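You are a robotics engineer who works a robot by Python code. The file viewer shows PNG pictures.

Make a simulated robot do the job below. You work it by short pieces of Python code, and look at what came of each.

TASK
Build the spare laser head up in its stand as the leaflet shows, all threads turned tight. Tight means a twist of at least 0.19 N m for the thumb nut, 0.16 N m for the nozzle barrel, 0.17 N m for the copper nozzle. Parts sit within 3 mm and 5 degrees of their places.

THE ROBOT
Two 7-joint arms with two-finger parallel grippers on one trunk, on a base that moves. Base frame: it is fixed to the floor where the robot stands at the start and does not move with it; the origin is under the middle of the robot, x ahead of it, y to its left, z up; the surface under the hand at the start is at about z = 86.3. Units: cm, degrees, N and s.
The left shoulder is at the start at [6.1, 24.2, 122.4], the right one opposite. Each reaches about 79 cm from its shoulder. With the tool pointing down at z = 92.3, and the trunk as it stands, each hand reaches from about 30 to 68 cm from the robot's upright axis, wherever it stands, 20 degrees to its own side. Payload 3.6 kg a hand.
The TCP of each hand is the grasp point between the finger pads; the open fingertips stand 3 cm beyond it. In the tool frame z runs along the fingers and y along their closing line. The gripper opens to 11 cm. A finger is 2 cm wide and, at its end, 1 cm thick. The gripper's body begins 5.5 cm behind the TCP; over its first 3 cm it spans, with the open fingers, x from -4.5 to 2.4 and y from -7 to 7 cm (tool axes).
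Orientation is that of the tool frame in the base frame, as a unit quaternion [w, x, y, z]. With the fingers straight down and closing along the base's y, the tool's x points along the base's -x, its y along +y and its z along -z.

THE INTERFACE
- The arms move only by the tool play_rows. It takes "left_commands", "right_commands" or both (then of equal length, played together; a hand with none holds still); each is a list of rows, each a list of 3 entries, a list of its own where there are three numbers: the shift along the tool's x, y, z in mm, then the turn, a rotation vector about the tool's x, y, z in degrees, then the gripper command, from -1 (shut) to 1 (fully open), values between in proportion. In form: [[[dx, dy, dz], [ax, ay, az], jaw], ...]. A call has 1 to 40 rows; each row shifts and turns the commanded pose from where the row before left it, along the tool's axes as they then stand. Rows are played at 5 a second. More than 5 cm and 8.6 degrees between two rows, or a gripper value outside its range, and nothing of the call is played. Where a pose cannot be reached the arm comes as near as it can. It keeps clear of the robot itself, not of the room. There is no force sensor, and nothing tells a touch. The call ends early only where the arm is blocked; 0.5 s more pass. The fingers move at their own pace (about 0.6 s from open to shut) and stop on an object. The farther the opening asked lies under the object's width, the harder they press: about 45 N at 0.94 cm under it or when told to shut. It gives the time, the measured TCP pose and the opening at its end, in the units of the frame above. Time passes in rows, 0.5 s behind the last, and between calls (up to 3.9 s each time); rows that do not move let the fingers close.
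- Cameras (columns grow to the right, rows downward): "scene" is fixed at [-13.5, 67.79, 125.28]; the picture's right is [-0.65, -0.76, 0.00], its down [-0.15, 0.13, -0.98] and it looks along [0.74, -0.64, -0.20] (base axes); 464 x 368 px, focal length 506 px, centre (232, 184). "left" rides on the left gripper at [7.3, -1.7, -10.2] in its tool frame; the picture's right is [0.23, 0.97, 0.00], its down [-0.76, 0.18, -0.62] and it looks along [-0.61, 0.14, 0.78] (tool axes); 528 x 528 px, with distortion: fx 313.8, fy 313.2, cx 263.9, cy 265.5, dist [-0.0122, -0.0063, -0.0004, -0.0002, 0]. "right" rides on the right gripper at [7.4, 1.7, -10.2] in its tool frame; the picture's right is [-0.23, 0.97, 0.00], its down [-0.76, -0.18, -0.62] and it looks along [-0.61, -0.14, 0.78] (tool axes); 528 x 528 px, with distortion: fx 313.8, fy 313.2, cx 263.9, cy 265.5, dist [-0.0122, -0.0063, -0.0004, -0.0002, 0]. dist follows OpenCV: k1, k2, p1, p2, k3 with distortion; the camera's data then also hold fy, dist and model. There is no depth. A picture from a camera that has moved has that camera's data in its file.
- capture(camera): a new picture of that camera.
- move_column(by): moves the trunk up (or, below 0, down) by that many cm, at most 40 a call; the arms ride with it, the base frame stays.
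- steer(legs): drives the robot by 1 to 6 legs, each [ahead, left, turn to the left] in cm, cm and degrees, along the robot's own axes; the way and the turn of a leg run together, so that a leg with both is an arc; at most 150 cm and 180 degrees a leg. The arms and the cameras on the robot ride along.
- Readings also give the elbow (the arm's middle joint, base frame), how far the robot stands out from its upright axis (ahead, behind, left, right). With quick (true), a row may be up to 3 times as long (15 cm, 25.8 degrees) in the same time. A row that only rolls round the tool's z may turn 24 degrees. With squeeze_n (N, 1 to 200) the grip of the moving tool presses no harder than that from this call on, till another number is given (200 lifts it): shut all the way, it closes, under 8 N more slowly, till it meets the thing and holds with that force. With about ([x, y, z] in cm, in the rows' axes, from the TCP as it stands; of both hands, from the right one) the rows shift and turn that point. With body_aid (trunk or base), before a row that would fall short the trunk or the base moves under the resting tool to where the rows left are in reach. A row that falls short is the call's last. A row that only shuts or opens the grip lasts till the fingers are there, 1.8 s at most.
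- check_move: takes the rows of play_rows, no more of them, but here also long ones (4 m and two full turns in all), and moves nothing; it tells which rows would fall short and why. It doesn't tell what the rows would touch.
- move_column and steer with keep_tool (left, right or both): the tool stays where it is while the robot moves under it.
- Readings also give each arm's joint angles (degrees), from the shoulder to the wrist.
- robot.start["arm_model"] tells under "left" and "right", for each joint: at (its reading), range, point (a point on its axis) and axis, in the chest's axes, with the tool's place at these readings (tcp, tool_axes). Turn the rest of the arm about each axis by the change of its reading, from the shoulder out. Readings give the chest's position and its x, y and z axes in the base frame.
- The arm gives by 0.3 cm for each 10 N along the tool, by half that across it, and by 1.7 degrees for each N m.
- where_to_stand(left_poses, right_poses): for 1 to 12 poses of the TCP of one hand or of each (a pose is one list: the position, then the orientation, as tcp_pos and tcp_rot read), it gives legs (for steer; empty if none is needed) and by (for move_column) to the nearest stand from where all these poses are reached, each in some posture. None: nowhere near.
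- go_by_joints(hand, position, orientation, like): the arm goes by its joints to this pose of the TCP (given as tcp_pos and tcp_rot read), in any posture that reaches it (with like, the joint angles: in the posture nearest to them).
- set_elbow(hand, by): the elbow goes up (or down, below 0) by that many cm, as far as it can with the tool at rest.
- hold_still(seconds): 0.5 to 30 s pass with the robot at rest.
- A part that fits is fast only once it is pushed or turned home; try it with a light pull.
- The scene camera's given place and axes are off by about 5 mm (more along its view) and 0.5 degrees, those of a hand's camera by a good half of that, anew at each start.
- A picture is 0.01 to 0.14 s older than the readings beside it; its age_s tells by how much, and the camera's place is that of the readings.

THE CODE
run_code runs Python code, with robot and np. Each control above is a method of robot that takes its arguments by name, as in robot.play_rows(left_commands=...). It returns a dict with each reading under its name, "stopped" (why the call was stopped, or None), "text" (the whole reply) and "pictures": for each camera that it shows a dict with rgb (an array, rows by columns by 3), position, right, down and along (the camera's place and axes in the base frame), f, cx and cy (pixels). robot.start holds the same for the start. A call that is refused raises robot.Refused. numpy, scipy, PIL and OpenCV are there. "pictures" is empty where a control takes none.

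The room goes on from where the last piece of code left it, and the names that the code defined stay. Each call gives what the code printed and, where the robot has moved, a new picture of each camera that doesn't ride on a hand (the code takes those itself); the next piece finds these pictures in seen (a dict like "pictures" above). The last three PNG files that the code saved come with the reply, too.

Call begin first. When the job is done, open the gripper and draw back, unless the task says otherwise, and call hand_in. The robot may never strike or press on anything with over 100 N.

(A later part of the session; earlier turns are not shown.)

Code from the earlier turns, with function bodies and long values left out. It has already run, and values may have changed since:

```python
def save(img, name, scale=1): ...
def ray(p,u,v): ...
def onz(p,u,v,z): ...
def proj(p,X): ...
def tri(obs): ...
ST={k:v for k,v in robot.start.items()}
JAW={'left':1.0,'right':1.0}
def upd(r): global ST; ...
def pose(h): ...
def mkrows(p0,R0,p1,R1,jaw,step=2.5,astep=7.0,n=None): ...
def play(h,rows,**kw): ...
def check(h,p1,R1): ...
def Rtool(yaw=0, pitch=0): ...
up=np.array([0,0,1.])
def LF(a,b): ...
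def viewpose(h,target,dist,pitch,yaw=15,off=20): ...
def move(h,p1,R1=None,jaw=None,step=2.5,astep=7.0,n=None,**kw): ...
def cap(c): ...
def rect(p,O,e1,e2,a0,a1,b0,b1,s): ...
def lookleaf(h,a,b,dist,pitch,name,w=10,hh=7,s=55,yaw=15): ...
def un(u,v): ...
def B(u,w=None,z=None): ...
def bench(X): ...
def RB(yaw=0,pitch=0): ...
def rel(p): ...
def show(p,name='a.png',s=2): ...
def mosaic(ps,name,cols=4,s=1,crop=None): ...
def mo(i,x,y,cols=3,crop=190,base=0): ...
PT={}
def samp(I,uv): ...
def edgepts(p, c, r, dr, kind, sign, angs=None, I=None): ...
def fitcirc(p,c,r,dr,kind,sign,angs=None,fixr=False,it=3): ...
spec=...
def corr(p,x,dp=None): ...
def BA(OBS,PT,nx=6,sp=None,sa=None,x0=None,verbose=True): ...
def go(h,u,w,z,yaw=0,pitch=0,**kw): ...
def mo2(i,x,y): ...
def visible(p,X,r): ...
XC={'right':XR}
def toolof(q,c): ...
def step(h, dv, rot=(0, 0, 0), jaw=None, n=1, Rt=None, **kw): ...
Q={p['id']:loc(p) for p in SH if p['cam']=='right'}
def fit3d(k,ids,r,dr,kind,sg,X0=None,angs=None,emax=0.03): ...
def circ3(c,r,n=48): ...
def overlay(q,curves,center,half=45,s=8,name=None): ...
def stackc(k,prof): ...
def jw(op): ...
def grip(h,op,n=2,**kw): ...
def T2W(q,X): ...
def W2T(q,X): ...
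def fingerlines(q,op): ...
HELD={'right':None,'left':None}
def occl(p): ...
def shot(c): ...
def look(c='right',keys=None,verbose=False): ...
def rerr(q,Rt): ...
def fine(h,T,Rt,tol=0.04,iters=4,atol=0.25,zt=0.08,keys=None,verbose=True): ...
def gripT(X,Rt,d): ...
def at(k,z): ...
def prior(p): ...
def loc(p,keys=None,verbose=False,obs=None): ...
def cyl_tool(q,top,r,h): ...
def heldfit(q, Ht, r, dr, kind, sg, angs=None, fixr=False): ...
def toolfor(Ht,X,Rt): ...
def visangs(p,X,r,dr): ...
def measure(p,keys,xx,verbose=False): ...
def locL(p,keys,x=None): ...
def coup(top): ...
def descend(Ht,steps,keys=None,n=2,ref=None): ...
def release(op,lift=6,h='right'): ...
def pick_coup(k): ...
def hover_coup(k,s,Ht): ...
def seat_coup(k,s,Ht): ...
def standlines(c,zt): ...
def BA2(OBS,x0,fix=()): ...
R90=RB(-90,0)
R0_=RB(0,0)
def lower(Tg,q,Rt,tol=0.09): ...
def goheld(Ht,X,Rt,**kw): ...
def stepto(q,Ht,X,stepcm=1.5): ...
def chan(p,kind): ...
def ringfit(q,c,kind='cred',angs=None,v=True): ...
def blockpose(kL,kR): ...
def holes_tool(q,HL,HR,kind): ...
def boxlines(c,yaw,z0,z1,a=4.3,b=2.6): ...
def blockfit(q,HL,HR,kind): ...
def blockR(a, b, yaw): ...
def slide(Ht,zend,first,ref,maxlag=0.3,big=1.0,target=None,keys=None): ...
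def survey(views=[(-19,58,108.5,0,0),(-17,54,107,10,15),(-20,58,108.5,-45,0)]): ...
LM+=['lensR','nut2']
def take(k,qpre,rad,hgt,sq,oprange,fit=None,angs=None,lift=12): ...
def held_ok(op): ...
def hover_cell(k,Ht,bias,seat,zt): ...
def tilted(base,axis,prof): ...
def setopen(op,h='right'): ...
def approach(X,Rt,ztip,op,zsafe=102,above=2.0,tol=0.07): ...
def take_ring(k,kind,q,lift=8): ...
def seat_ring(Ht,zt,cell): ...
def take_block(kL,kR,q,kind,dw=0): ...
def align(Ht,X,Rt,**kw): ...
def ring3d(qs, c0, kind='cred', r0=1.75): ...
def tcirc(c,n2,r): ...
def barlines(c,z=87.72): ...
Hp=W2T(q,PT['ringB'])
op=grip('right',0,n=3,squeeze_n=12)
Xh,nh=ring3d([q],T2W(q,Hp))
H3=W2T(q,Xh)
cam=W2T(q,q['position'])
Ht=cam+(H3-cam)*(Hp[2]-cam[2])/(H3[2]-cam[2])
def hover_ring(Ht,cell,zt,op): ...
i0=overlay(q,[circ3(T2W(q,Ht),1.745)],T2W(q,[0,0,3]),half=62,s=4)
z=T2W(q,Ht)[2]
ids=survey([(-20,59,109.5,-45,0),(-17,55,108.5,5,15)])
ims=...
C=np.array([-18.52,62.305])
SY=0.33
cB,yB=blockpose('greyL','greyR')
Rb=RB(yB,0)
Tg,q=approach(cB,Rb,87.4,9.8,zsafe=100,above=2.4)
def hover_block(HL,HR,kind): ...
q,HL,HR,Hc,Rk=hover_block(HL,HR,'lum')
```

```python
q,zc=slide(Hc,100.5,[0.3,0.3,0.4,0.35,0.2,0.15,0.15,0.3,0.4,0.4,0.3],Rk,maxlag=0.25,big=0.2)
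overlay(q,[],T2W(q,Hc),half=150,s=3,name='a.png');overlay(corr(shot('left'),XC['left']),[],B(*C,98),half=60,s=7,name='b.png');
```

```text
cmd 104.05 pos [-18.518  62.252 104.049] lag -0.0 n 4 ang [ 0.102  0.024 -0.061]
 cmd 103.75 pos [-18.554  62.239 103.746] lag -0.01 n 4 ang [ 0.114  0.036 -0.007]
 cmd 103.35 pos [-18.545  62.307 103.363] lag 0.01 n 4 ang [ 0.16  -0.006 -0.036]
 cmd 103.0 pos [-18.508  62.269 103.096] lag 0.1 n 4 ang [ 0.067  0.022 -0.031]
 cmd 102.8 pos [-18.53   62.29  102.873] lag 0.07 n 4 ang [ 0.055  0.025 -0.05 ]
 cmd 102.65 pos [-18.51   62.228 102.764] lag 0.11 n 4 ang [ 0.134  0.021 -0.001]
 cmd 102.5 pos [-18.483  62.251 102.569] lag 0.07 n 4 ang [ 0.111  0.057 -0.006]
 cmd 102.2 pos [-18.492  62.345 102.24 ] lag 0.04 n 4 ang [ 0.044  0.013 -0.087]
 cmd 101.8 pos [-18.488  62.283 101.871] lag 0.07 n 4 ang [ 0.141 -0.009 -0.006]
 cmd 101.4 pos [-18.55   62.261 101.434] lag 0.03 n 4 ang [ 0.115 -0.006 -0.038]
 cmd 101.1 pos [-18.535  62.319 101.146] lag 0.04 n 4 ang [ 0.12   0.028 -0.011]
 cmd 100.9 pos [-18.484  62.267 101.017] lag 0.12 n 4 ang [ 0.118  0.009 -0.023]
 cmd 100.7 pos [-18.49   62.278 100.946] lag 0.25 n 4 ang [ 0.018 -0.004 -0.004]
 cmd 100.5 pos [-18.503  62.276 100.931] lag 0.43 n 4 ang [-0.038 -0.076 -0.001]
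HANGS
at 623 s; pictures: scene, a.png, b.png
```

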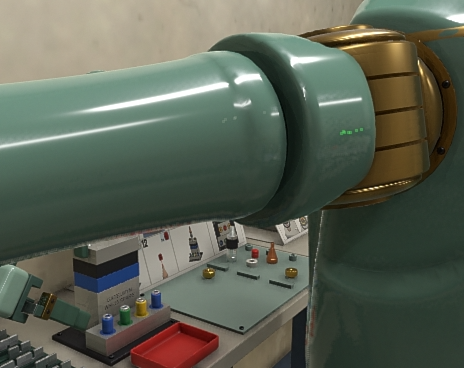

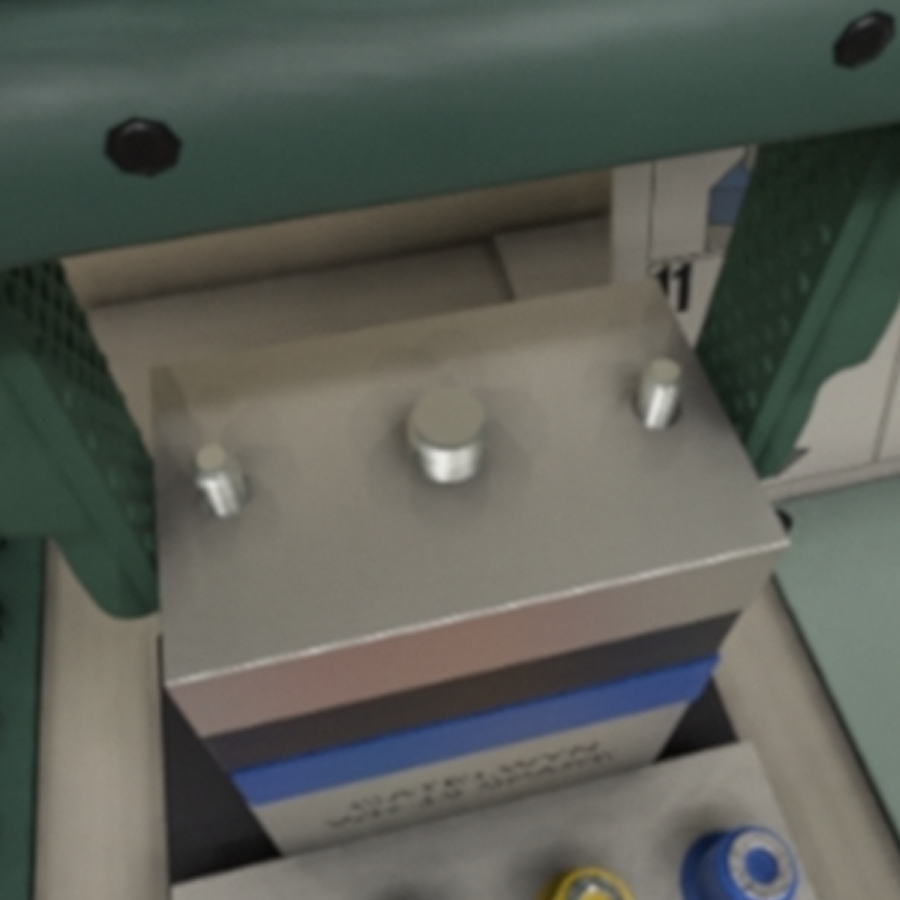

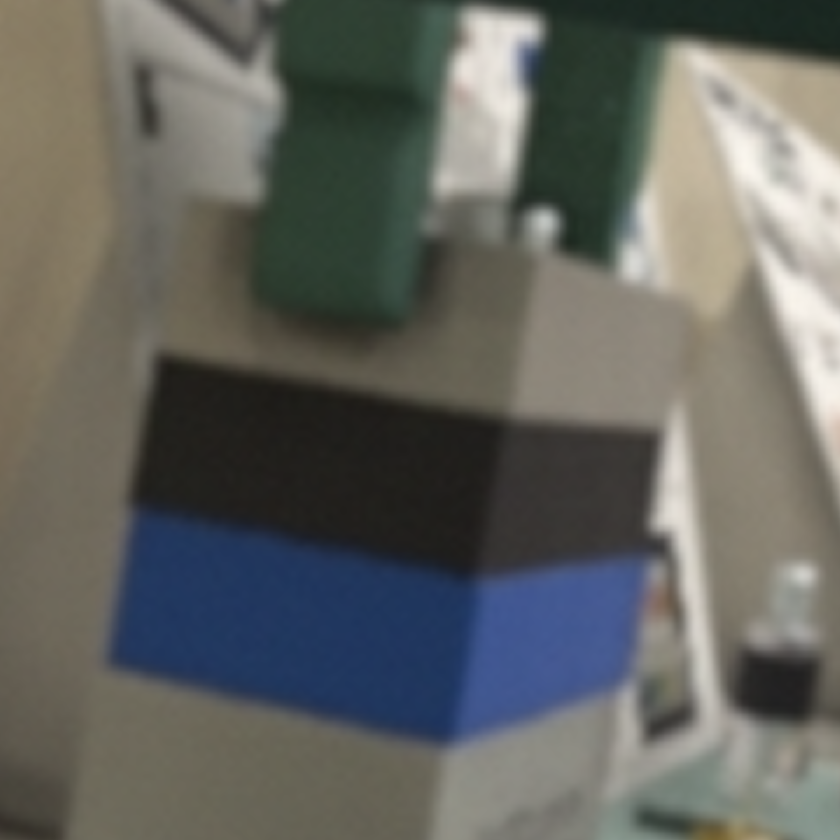

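```python
step('right',(0,0,0.38),Rt=q['TR'])
release(9.8,lift=7);setopen(11)
ids=survey([(-19,60,109,0,0),(-17,56,108,10,18),(-19,61,109,-50,0),(-18,62,109,-90,0),(-19,57,107.5,-25,15)])
print([Q[i]['used'] for i in ids])
def studs(zt=101.8,zc=101.72):
    d=np.array([np.cos(np.radians(SY)),np.sin(np.radians(SY))])*3.298;out=[]
    for s in(-1,1): out+=[circ3(B(*(C+s*d),zt),0.22),circ3(B(*(C+s*d),100.9),0.35)]
    return out+[circ3(B(*C,zc),0.52),circ3(B(*C,100.9),0.55)]
ims=[overlay(Q[i],studs(),B(*C,101.3),half=95,s=4) for i in ids[:4]]
save(np.vstack([np.hstack(ims[:2])[150:620],np.hstack(ims[2:])]),'a.png')
```

```text
opening 9.74
[['t0', 't1', 't2', 't3', 'scrBL'], ['t0', 't1', 't2', 't3'], ['t0', 't1', 't2', 't3'], ['t0', 't1', 't2', 't3'], ['scrFL', 'white', 't0', 't1', 't2', 't3', 'h2']]
at 635 s; pictures: scene, a.png
```

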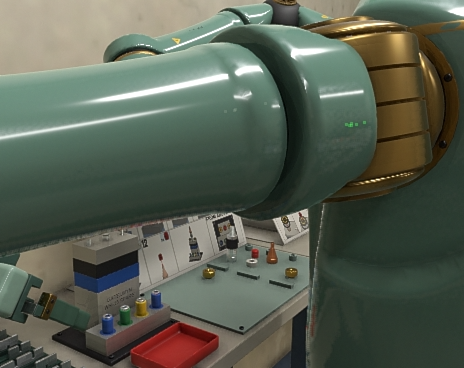

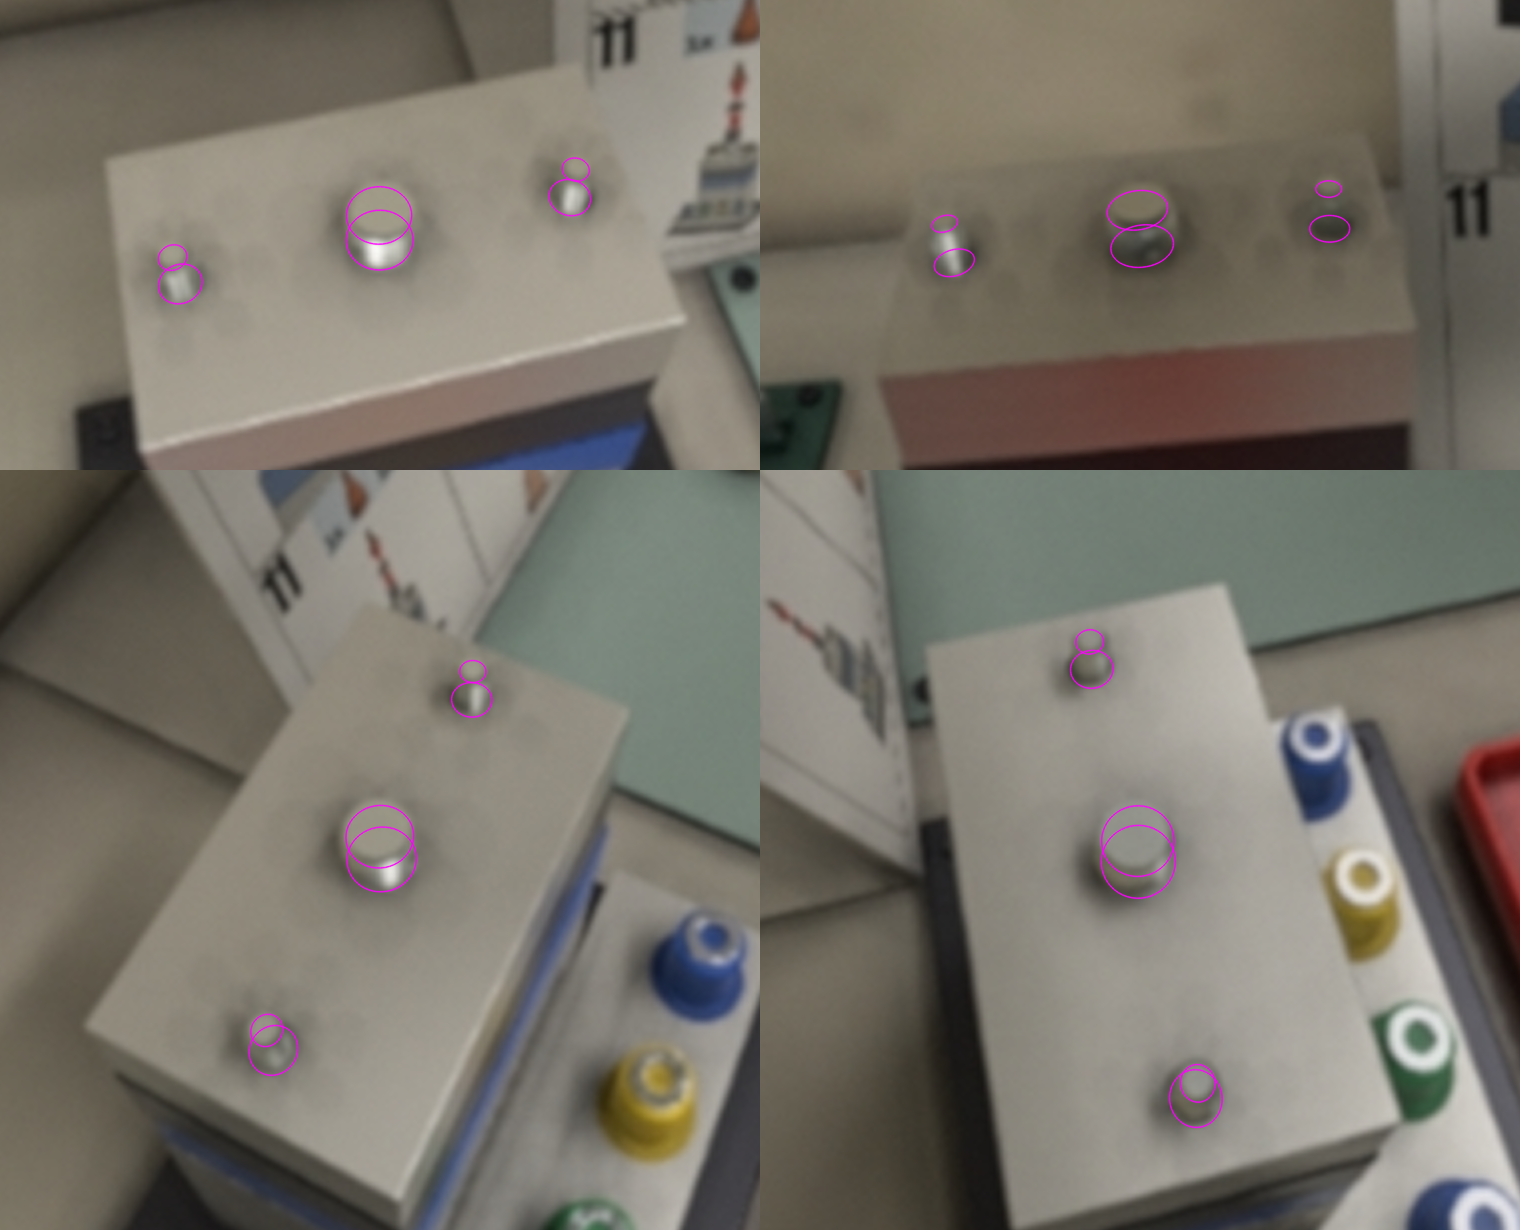

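```python
print(check('left',B(-39,55,106.5),RB(-78,66)))
move('left',B(-39,55,106.5),RB(-78,66));pl=corr(shot('left'),XC['left']);print(bench(pl['position']),ST['left_joint angles'])
show(pl,'b.png',1.5)
go('right',0,56,109,0,0)
Tg,q=approach(PT['nut1'],R0_,87.0,3.5,zsafe=100,above=2.2)
q=lower(Tg,q,R0_,tol=0.05);print(q['used'],ST['right_joint angles'])
i1=overlay(q,fingerlines(q,3.5)+stackc('nut1',[(1.25,88.3),(0.35,88.3),(1.25,87.2)]),T2W(q,[0,0,2.3]),half=60,s=6)
Ht,bias=take('nut1',q,1.35,1.75,20,(2.2,2.7),lift=4)
q=look();i2=overlay(q,[circ3(T2W(q,Ht),0.35),circ3(T2W(q,Ht),1.25)],T2W(q,[0,0,2.3]),half=60,s=6)
save(np.hstack([i1,i2]),'a.png')
```

```text
every row is in reach
off by 0.31 0.5 time_s: 636.8
left_tcp_pos: [43.04, 51.9, 106.81]
left_tcp_rot: [0.461, 0.44, 0.716, -0.286]
left_opening: 11.02
left_joint angles: [82.1, 79.4, -89.6, 110.6, 164.1, -53.3, -68.3]
left_elbow: [7.45, 72.88, 120.93]
right_tcp_pos: [50.14, 33.05, 107.58]
right_tcp_rot: [0.128, 0.086, 0.988, -0.01]
righ
[-50.744  50.825 104.41 ] [82.1, 79.4, -89.6, 110.6, 164.1, -53.3, -68.3]
 fine n 2 res 0.1 err [-0.056 -0.024  0.096] ang [0.133 0.052 0.22 ]
 fine n 1 res 0.0 err [ 0.027 -0.167 -0.045] ang [0.133 0.071 0.238]
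 fine n 0 res 0 err [0.055 0.102 0.003] ang [0.198 0.082 0.269]
 fine n 1 res 0.01 err [-0.058 -0.002 -0.106] ang [0.124 0.074 0.199]
['nut1'] [99.3, 35.0, -120.6, 92.5, -108.4, 71.6, -143.5]
grip 2.34 bias [0. 0. 0.]
  held shift [ 0.006 -0.081  0.   ] r 0.354 e 0.011 48
open 2.34
  held shift [ 0.005 -0.001  0.   ] r 0.348 e 0.012 48
open 2.34
  held shift [-0.004  0.005  0.   ] r 0.346 e 0.023 48
Ht [0.081 0.048 1.798]
at 649 s; pictures: scene, b.png, a.png
```

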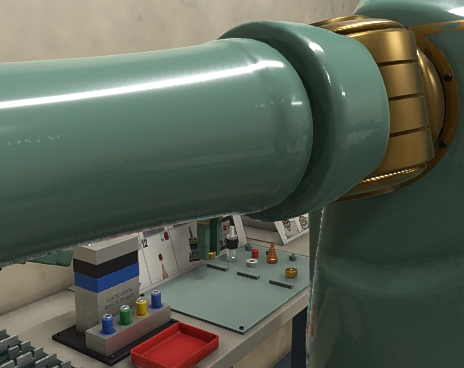

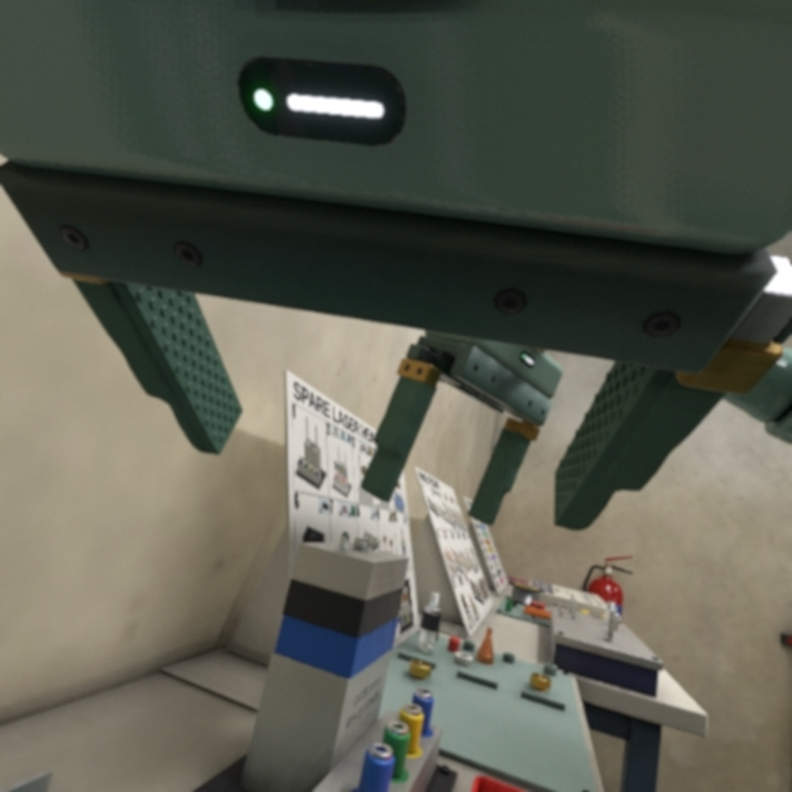

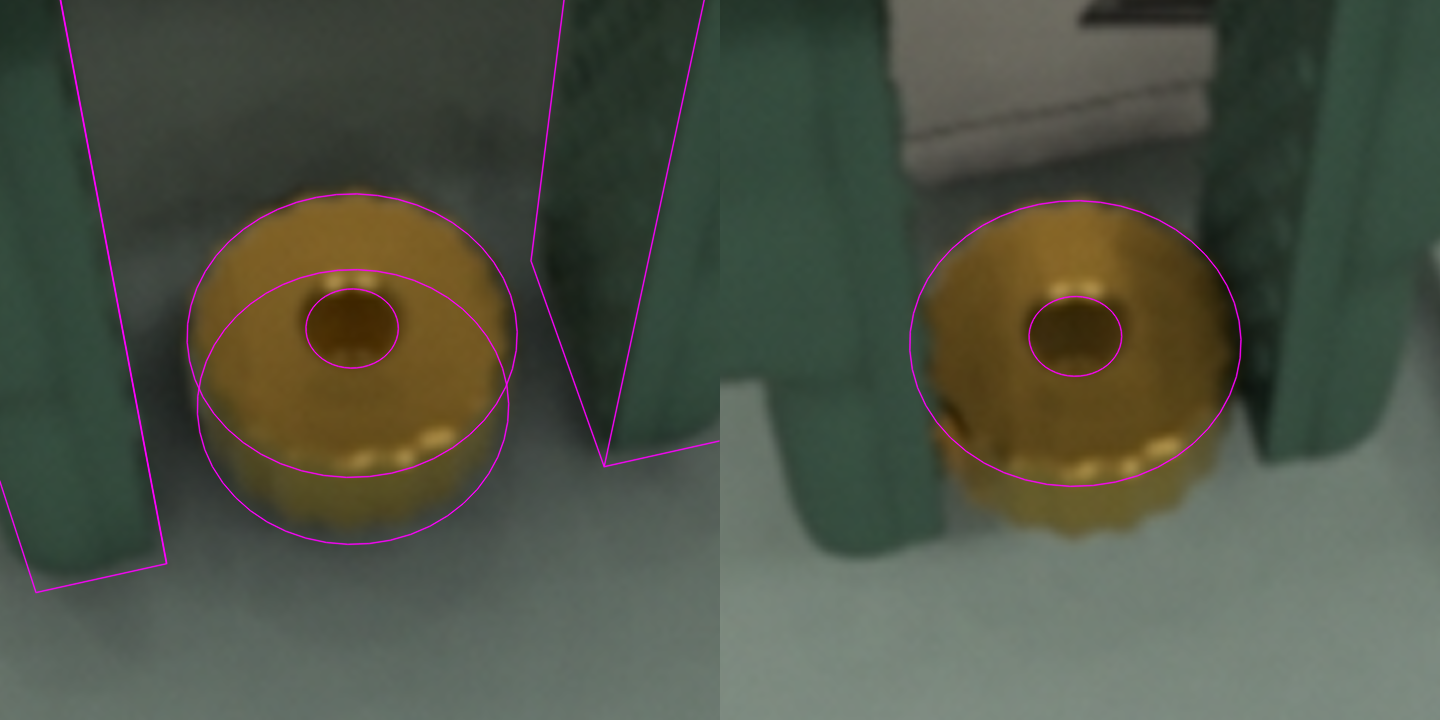

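```python
dS=np.array([np.cos(np.radians(SY)),np.sin(np.radians(SY))])*3.298
SL,SR=C-dS,C+dS
Ht=np.array([0.025,0.03,1.8]);op=ST['right_opening']
def hover_axis(Ht,c,z,op,Rt=R0_,zs=106,tol=0.035):
    goheld(Ht,B(-4,58,zs),Rt,step=1.5,astep=5);held_ok(op)
    goheld(Ht,B(*c,zs),Rt,step=1.5);held_ok(op)
    q=align(Ht,B(*c,zs),Rt,tol=0.12,iters=3,zt=0.3,atol=0.3)
    stepto(q,Ht,B(*c,z));q=align(Ht,B(*c,z),Rt,atol=0.4,tol=tol,iters=6);print(q['used']);held_ok(op);return q
q=hover_axis(Ht,SL,103.75,op)
def two(q,Ht,c,zc,name='a.png',cur=[]):
    i1=overlay(q,cur,T2W(q,Ht)-0.8*up,half=65,s=6)
    i2=overlay(corr(shot('left'),XC['left']),[],B(*c,zc),half=39,s=10)
    save(np.hstack([i1,i2]),name)
two(q,Ht,SL,102.5,'b.png',[circ3(T2W(q,Ht),1.2),circ3(B(*SL,100.9),0.35)])
q,zc=slide(Ht,102.4,[0.25,0.15,0.15],R0_,maxlag=0.17,big=0.15)
two(q,Ht,SL,102.5,'a.png')
```

```text
align n 4 res 0.23 err [ 0.093 -0.009 -0.066] ang [0.141 0.02  0.16 ]
 align n 4 res 0.18 err [-0.103  0.026  0.112] ang [ 0.088 -0.077 -0.316]
 align n 4 res 0.19 err [-0.014 -0.026 -0.046] ang [ 0.043 -0.079 -0.355]
['t0', 't1', 't2', 't3']
 cmd 103.55 pos [-21.849  62.334 103.533] lag -0.01 n 4 ang [ 0.042 -0.1   -0.356]
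 cmd 103.4 pos [-21.836  62.337 103.394] lag -0.0 n 4 ang [ 0.069 -0.028 -0.367]
 cmd 103.25 pos [-21.819  62.286 103.179] lag -0.07 n 4 ang [ 0.076 -0.06  -0.325]
 cmd 103.1 pos [-21.824  62.308 103.142] lag 0.05 n 4 ang [ 0.069 -0.05  -0.316]
 cmd 102.95 pos [-21.854  62.296 103.023] lag 0.08 n 4 ang [ 0.056  0.036 -0.327]
 cmd 102.8 pos [-21.833  62.299 102.909] lag 0.11 n 4 ang [ 0.032  0.046 -0.32 ]
 cmd 102.65 pos [-21.832  62.313 102.896] lag 0.25 n 4 ang [ 0.042 -0.014 -0.4  ]
HANGS
at 661 s; pictures: scene, b.png, a.png
```

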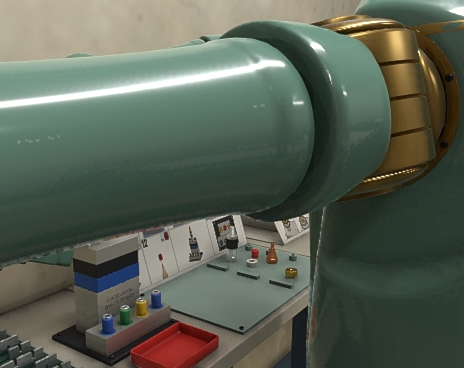

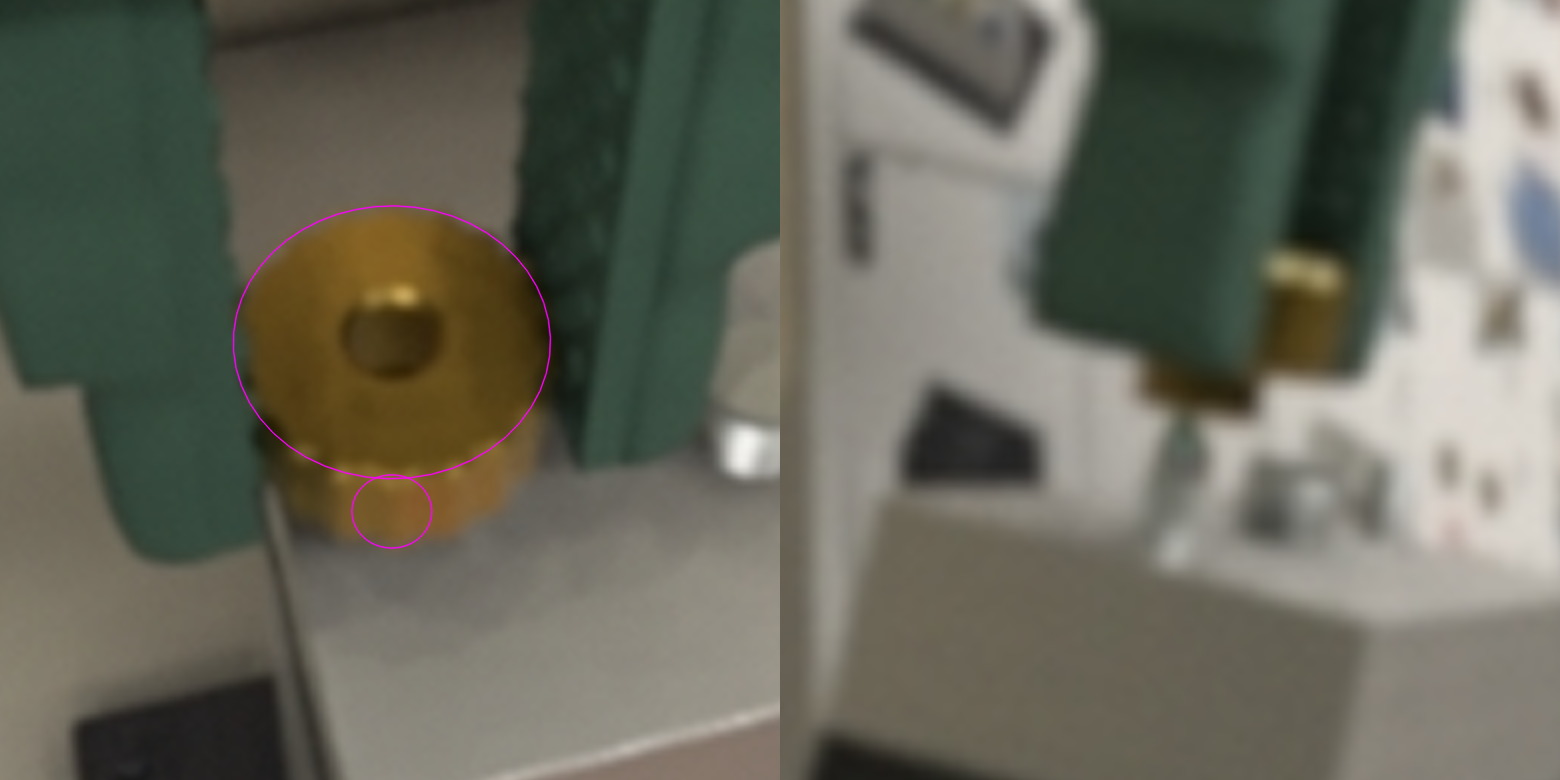

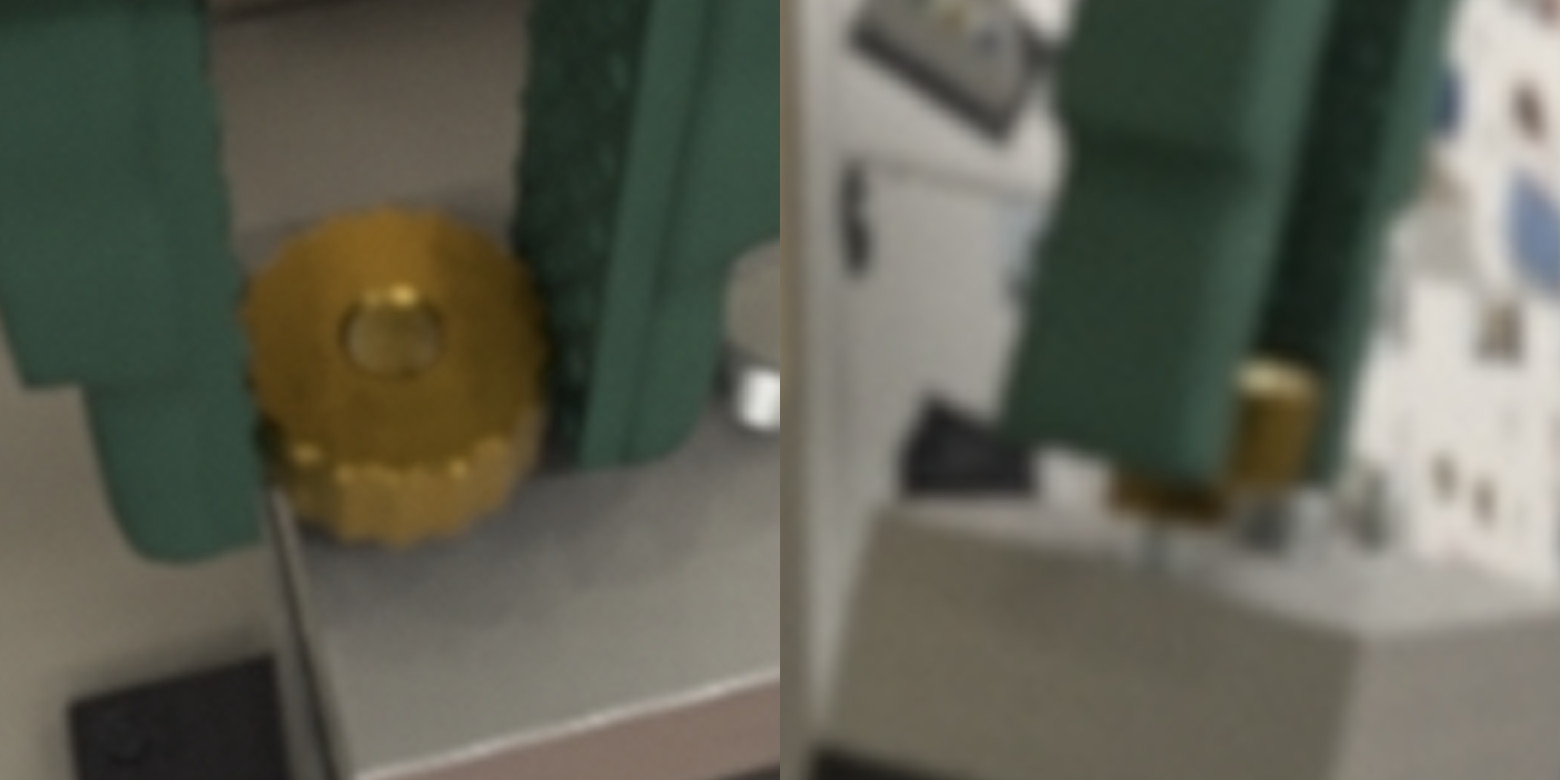

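```python
def yawof(Rt):
    x=bench(Rt.apply([-1,0,0]));return np.degrees(np.arctan2(-x[0],x[1]))
def turn(deg,dz=0,per=12,**kw):
    n=max(1,int(np.ceil(abs(deg)/per)))
    return play('right',[[[0,0,10*dz/n],[0,0,deg/n],JAW['right']]]*n,**kw)
def rep(q,Ht,ycmd=None,tag=''):
    P_=bench(T2W(q,Ht));y=yawof(q['TR']);tl=bench(q['TR'].apply([0,0,1]))
    print(tag,'pos',P_,'yaw',round(y,2),'' if ycmd is None else 'ylag %.2f'%((y-ycmd+180)%360-180),'tilt',np.degrees(tl[:2]).round(2),'n',q['n'],'op',ST['right_opening'],'j7',ST['right_joint angles'][6])
    return P_
q=look();rep(q,Ht);yc=yawof(q['TR']);ims=[overlay(q,[],T2W(q,Ht),half=40,s=5)]
for i in range(3):
    turn(45);yc-=45;q=look();rep(q,Ht,yc);ims.append(overlay(q,[],T2W(q,Ht),half=40,s=5))
save(np.hstack(ims),'a.png');overlay(corr(shot('left'),XC['left']),[],B(*SL,102.5),half=39,s=10,name='b.png');
```

```text
pos [-21.831  62.313 102.9  ] yaw -0.4  tilt [-0.04 -0.01] n 4 op 2.31 j7 -142.9
 pos [-21.839  62.287 102.816] yaw -45.23 ylag 0.16 tilt [0.05 0.05] n 4 op 2.26 j7 -97.9
 pos [-21.817  62.297 102.817] yaw -90.13 ylag 0.27 tilt [ 0.05 -0.06] n 2 op 2.26 j7 -53.2
 pos [-21.839  62.33  102.845] yaw -134.88 ylag 0.51 tilt [0.07 0.08] n 2 op 2.26 j7 -8.4
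at 665 s; pictures: scene, a.png, b.png
```

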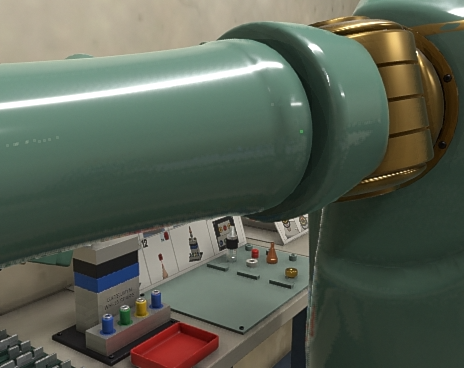

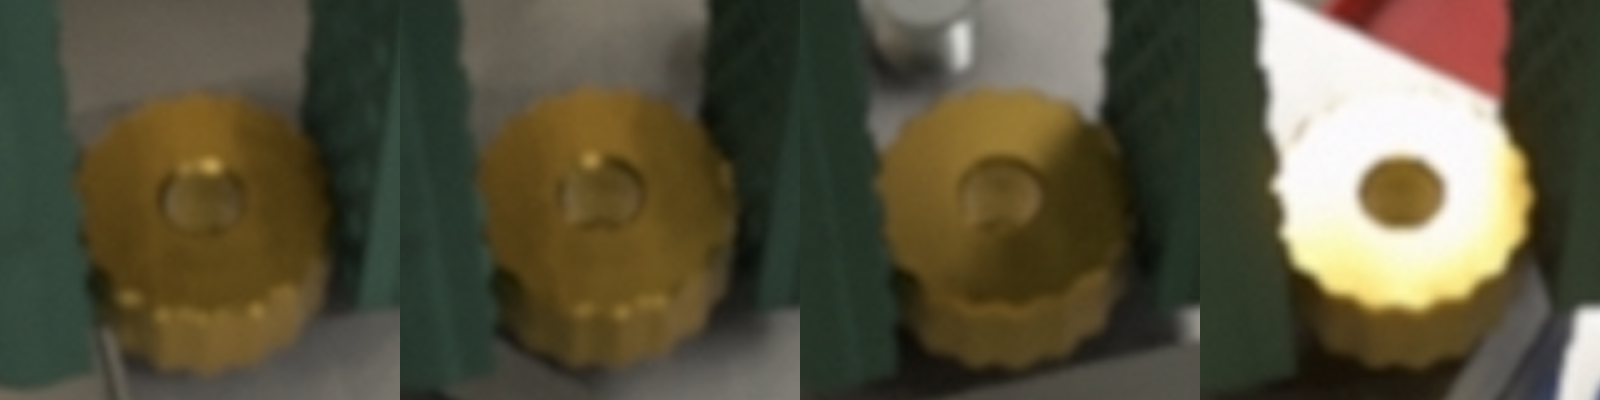

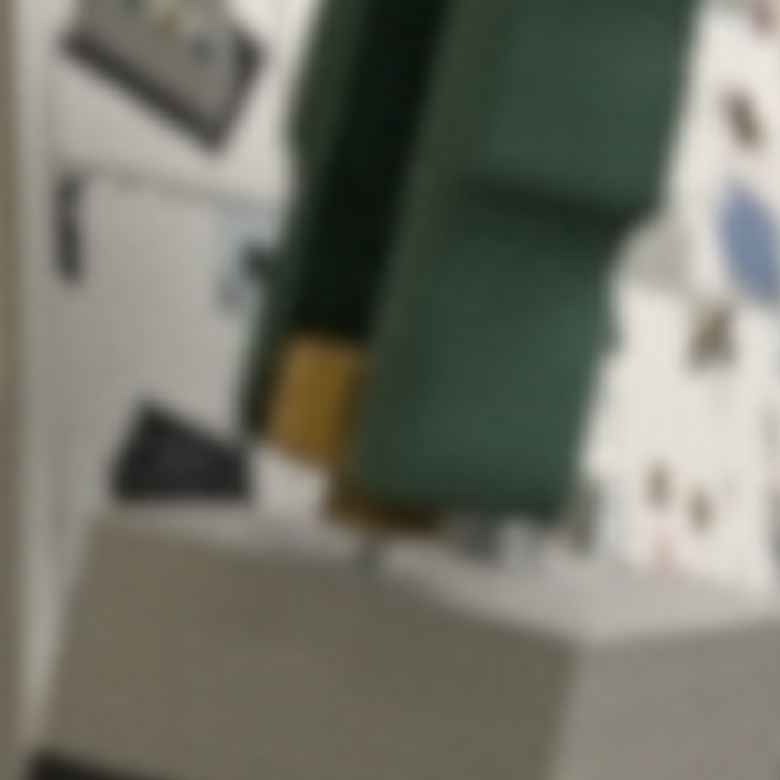

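```python
step('right',(0,0,0.45),n=2,Rt=q['TR']);q=look();rep(q,Ht,yc,'pull')
step('right',(0,0,-0.3),n=2,Rt=q['TR']);q=look();rep(q,Ht,yc,'back')
```

```text
pull pos [-21.846  62.326 102.861] yaw -134.94 ylag 0.46 tilt [ 0.15 -0.03] n 2 op 2.26 j7 -8.6
back pos [-21.84   62.309 102.849] yaw -134.96 ylag 0.43 tilt [0.12 0.04] n 2 op 2.26 j7 -8.6
at 666 s; pictures: scene
```

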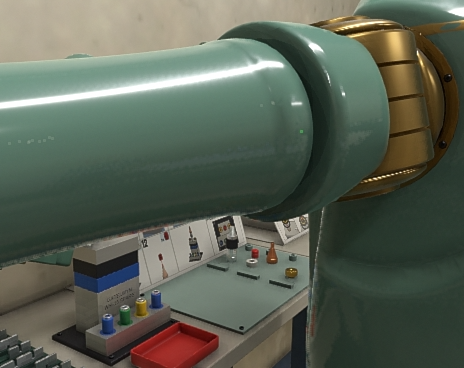

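```python
def nutz(q,c,z0):
    # height of the nut's top from its rim seen on the stud's axis
    f=fitcirc(q,B(*c,z0),0.35,0.2,'r',1)
    if f is None: return None
    o=q['position'];d=f[0]-o;A=B(*c,0);t=((A-o)[:2]@d[:2])/(d[:2]@d[:2]);return (o+t*d)[2]
def recentre(c,zT,tol=0.06,Rt=R0_):
    H0=np.array([0.0,0.025,0])
    return align(H0,B(*c,zT),Rt,tol=tol,zt=0.1,atol=0.7,iters=2)
def stroke(c,zT,sq,deg=135,sub=3,dz=0.05,opn=3.0,Hh=None,back=135):
    Hh=Ht if Hh is None else Hh
    grip('right',opn,n=2,squeeze_n=200)
    turn(-back,per=20)
    q=recentre(c,zT)
    grip('right',0,n=3,squeeze_n=sq)
    q=look();rep(q,Hh,None,' closed');yc=yawof(q['TR']);ims=[overlay(q,[],T2W(q,Hh),half=40,s=4)]
    for i in range(sub):
        r=turn(deg/sub,dz=dz/sub);yc-=deg/sub;q=look();rep(q,Hh,yc,'  ');ims.append(overlay(q,[],T2W(q,Hh),half=40,s=4))
        if r['stopped']: break
    return q,np.hstack(ims)
rows=[]
for k in range(2):
    q,im=stroke(SL,102.83+1.8-0.05*k,20);rows.append(im)
save(np.vstack(rows),'a.png');overlay(corr(shot('left'),XC['left']),[],B(*SL,102.5),half=39,s=10,name='b.png');
```

```text
align n 4 res 0.11 err [ 0.03  -0.067 -0.076] ang [0.153 0.185 0.044]
 align n 4 res 0.16 err [-0.011  0.003 -0.008] ang [ 0.072  0.236 -0.318]
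 closed pos [-21.827  62.236 102.856] yaw -0.32  tilt [-0.11  0.17] n 4 op 2.28 j7 -142.2
   pos [-21.865  62.237 102.856] yaw -45.19 ylag 0.13 tilt [0.01 0.35] n 5 op 2.28 j7 -97.4
   pos [-21.839  62.297 102.852] yaw -90.27 ylag 0.05 tilt [-0.03  0.05] n 2 op 2.28 j7 -52.7
   pos [-21.86   62.356 102.85 ] yaw -135.26 ylag 0.06 tilt [0.07 0.03] n 2 op 2.28 j7 -8.1
 align n 4 res 0.16 err [0.027 0.022 0.031] ang [-0.149  0.349 -0.107]
 closed pos [-21.826  62.246 102.751] yaw -0.03  tilt [0.07 0.31] n 4 op 2.37 j7 -142.4
   pos [-21.862  62.261 102.737] yaw -44.74 ylag 0.29 tilt [0.3  0.34] n 5 op 2.37 j7 -97.6
   pos [-21.86   62.292 102.757] yaw -89.75 ylag 0.28 tilt [0.1  0.26] n 2 op 2.37 j7 -52.8
   pos [-21.829  62.366 102.763] yaw -134.65 ylag 0.38 tilt [-0.11  0.46] n 2 op 2.37 j7 -7.7
at 682 s; pictures: scene, a.png, b.png
```

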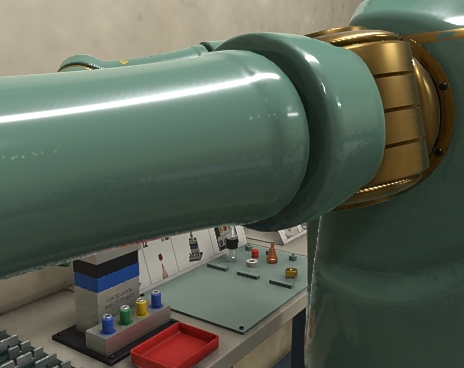

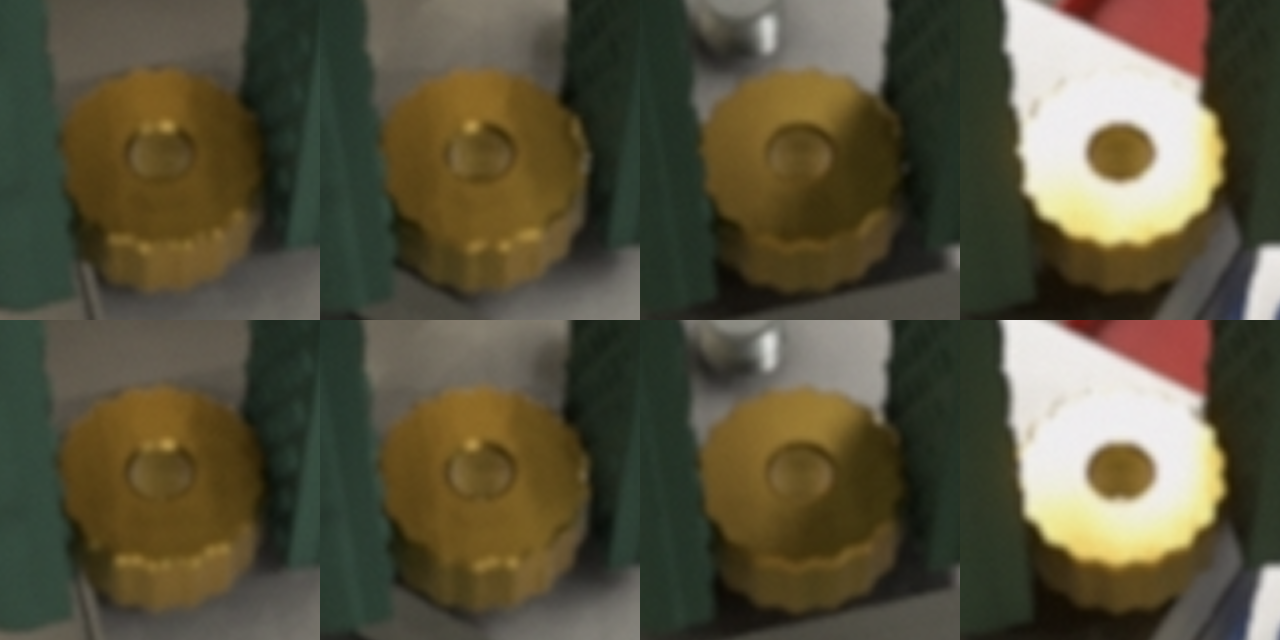

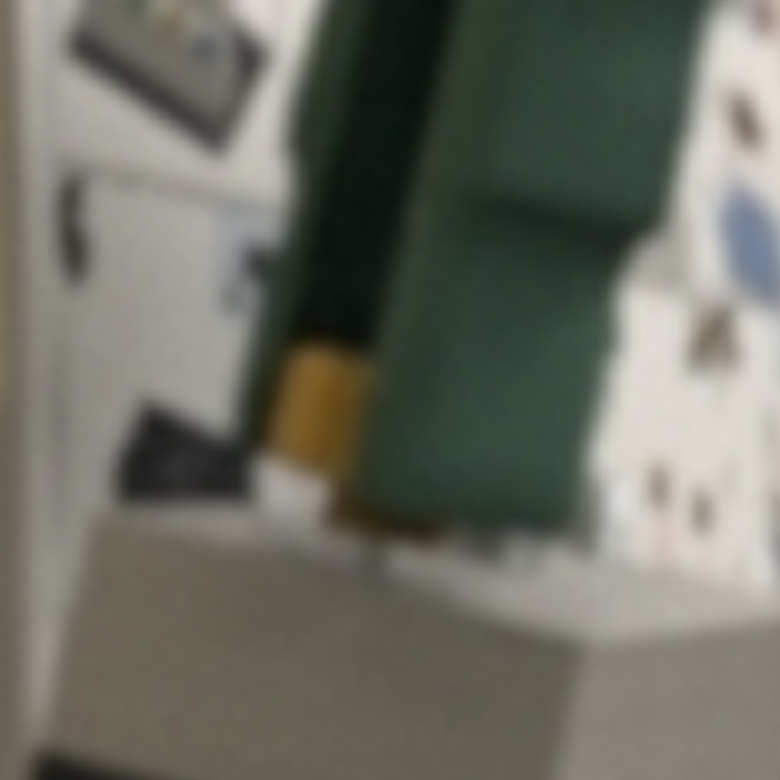

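```python
def stroke(c,zT,sq,deg=135,sub=3,dz=0.03,opn=3.0,Hh=None,back=135,lim=0.9,zn=None,half=40,s=4):
    Hh=Ht if Hh is None else Hh
    grip('right',opn,n=2,squeeze_n=200)
    turn(-back,per=20)
    import io,contextlib
    with contextlib.redirect_stdout(io.StringIO()): q=recentre(c,zT)
    if zn: print(' nut z',nutz(q,c,zn),end=' ')
    grip('right',0,n=3,squeeze_n=sq)
    q=look();yc=yawof(q['TR']);ims=[overlay(q,[],T2W(q,Hh),half=half,s=s)];lags=[];ops=[ST['right_opening']];done=0
    for i in range(sub):
        r=turn(deg/sub,dz=dz/sub);yc-=deg/sub;done+=deg/sub;q=look();lags.append((yawof(q['TR'])-yc+180)%360-180);ops.append(ST['right_opening']);ims.append(overlay(q,[],T2W(q,Hh),half=half,s=s))
        if r['stopped'] or lags[-1]>lim: break
    print('lags',np.round(lags,2),'op',ops,'pos',bench(T2W(q,Hh)),'done',done)
    while len(ims)<sub+1: ims.append(0*ims[0])
    return q,np.hstack(ims),lags,done
rows=[];back=135;zt=102.74
for k in range(5):
    q,im,lags,back=stroke(SL,zt+1.8,20,back=back,zn=zt);rows.append(im);zt-=0.033
    if max(lags)>0.9: break
save(np.vstack(rows),'a.png',0.8);overlay(corr(shot('left'),XC['left']),[],B(*SL,102.5),half=39,s=10,name='b.png');
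```

```text
nut z 102.79916065763071 lags [0.25 0.31 0.28] op [2.35, 2.34, 2.34, 2.28] pos [-21.787  62.263 102.71 ] done 135.0
 nut z 102.78489084825806 lags [0.31 0.36 0.27] op [2.32, 2.32, 2.31, 2.27] pos [-21.85   62.356 102.834] done 135.0
 nut z 102.73934808009199 lags [-0.01 -0.11  0.17] op [2.34, 2.35, 2.35, 2.35] pos [-21.834  62.332 102.726] done 135.0
 nut z 102.72478163544959 lags [ 0.32 -0.09  0.05] op [2.4, 2.4, 2.4, 2.4] pos [-21.808  62.334 102.718] done 135.0
 nut z 102.63916967509886 lags [ 0.04  0.02 -0.16] op [2.3, 2.29, 2.29, 2.29] pos [-21.859  62.416 102.727] done 135.0
at 723 s; pictures: scene, a.png, b.png
```

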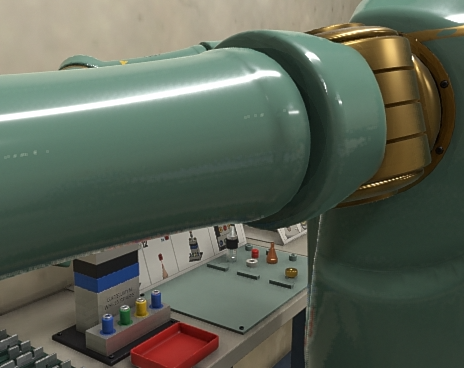

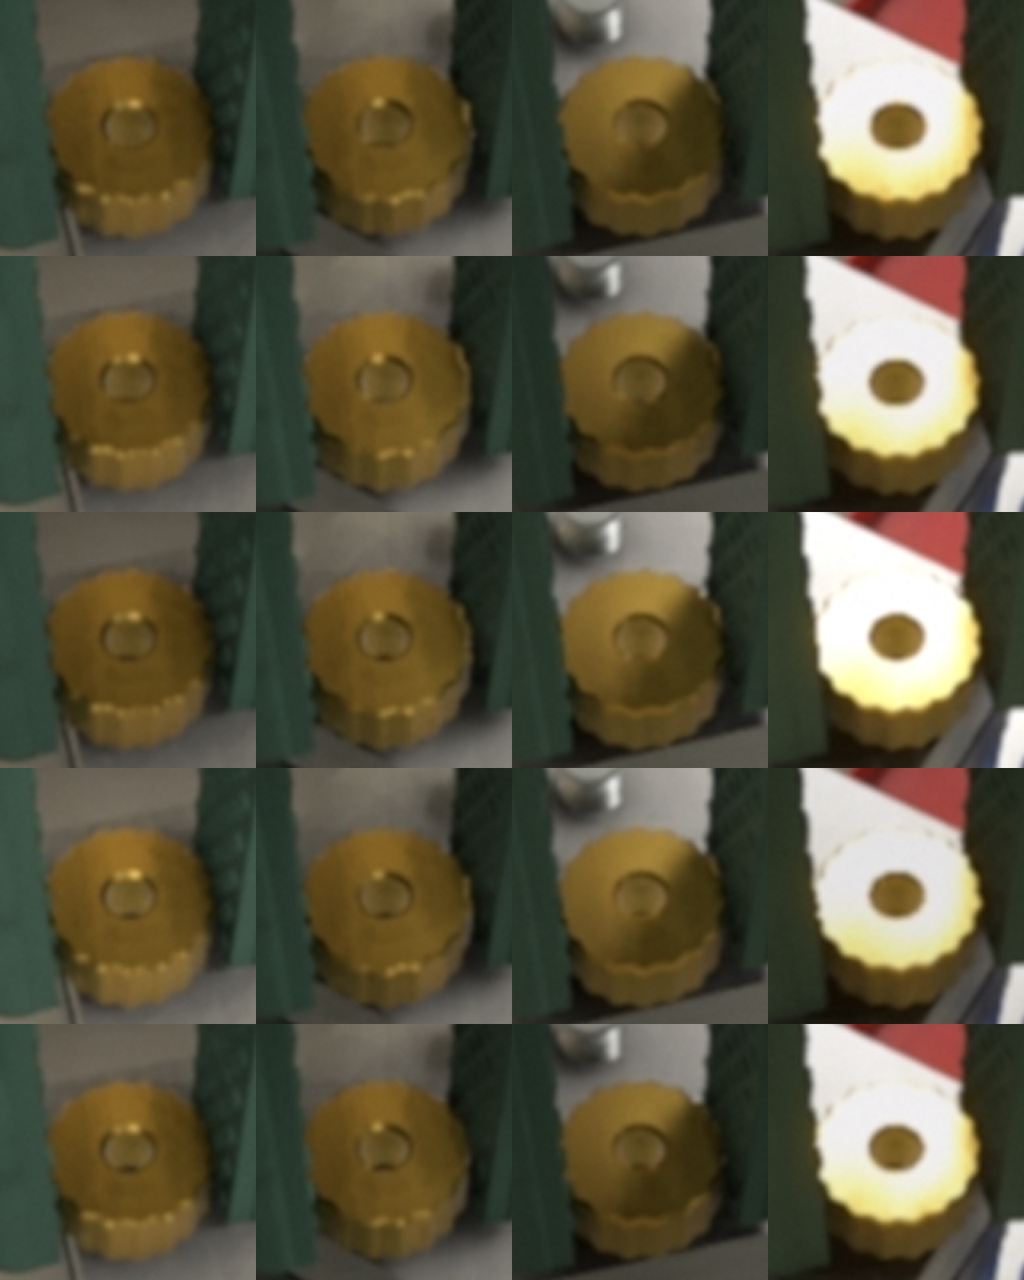

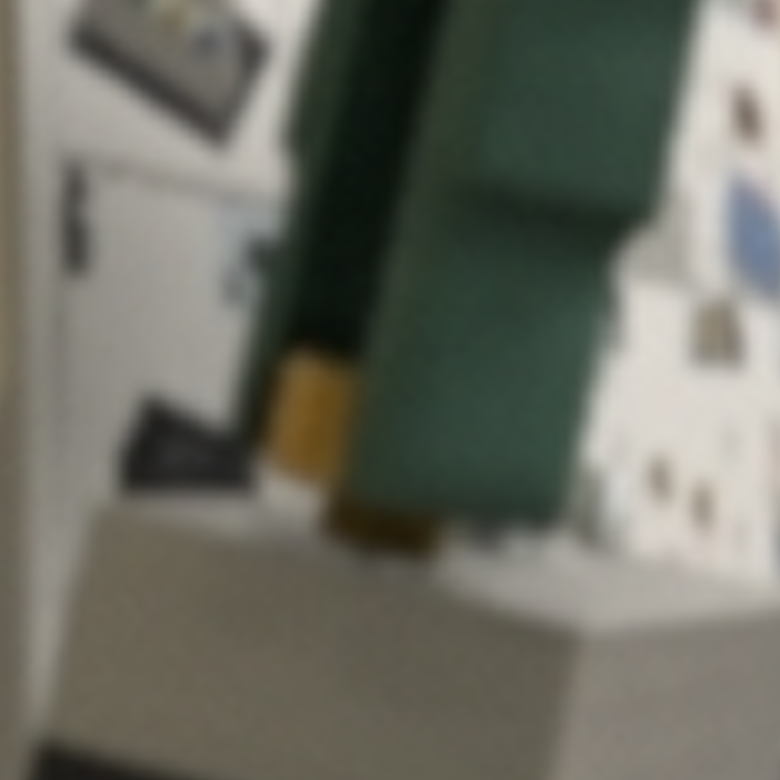

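```python
rows=[];zt=102.6
for k in range(4):
    q,im,lags,back=stroke(SL,max(zt,102.53)+1.8,20,back=back,zn=zt,lim=0.75);rows.append(im);zt-=0.033
    if max(lags)>0.75: break
save(np.vstack(rows),'a.png',0.9);overlay(corr(shot('left'),XC['left']),[],B(*SL,102.5),half=39,s=10,name='b.png');
```

```text
nut z 102.65665804837298 lags [ 0.04  0.02 -0.03] op [2.34, 2.34, 2.34, 2.33] pos [-21.838  62.36  102.612] done 135.0
 nut z 102.56553430174769 lags [0.24 0.05 0.16] op [2.37, 2.37, 2.37, 2.37] pos [-21.852  62.361 102.586] done 135.0
 nut z 102.60203424123145 lags [-0.22 -0.2   0.08] op [2.37, 2.37, 2.27, 2.27] pos [-21.787  62.31  102.611] done 135.0
 nut z 102.53608941121743 lags [-0.29  0.24 -0.  ] op [2.33, 2.26, 2.26, 2.26] pos [-21.811  62.316 102.581] done 135.0
at 755 s; pictures: scene, a.png, b.png
```

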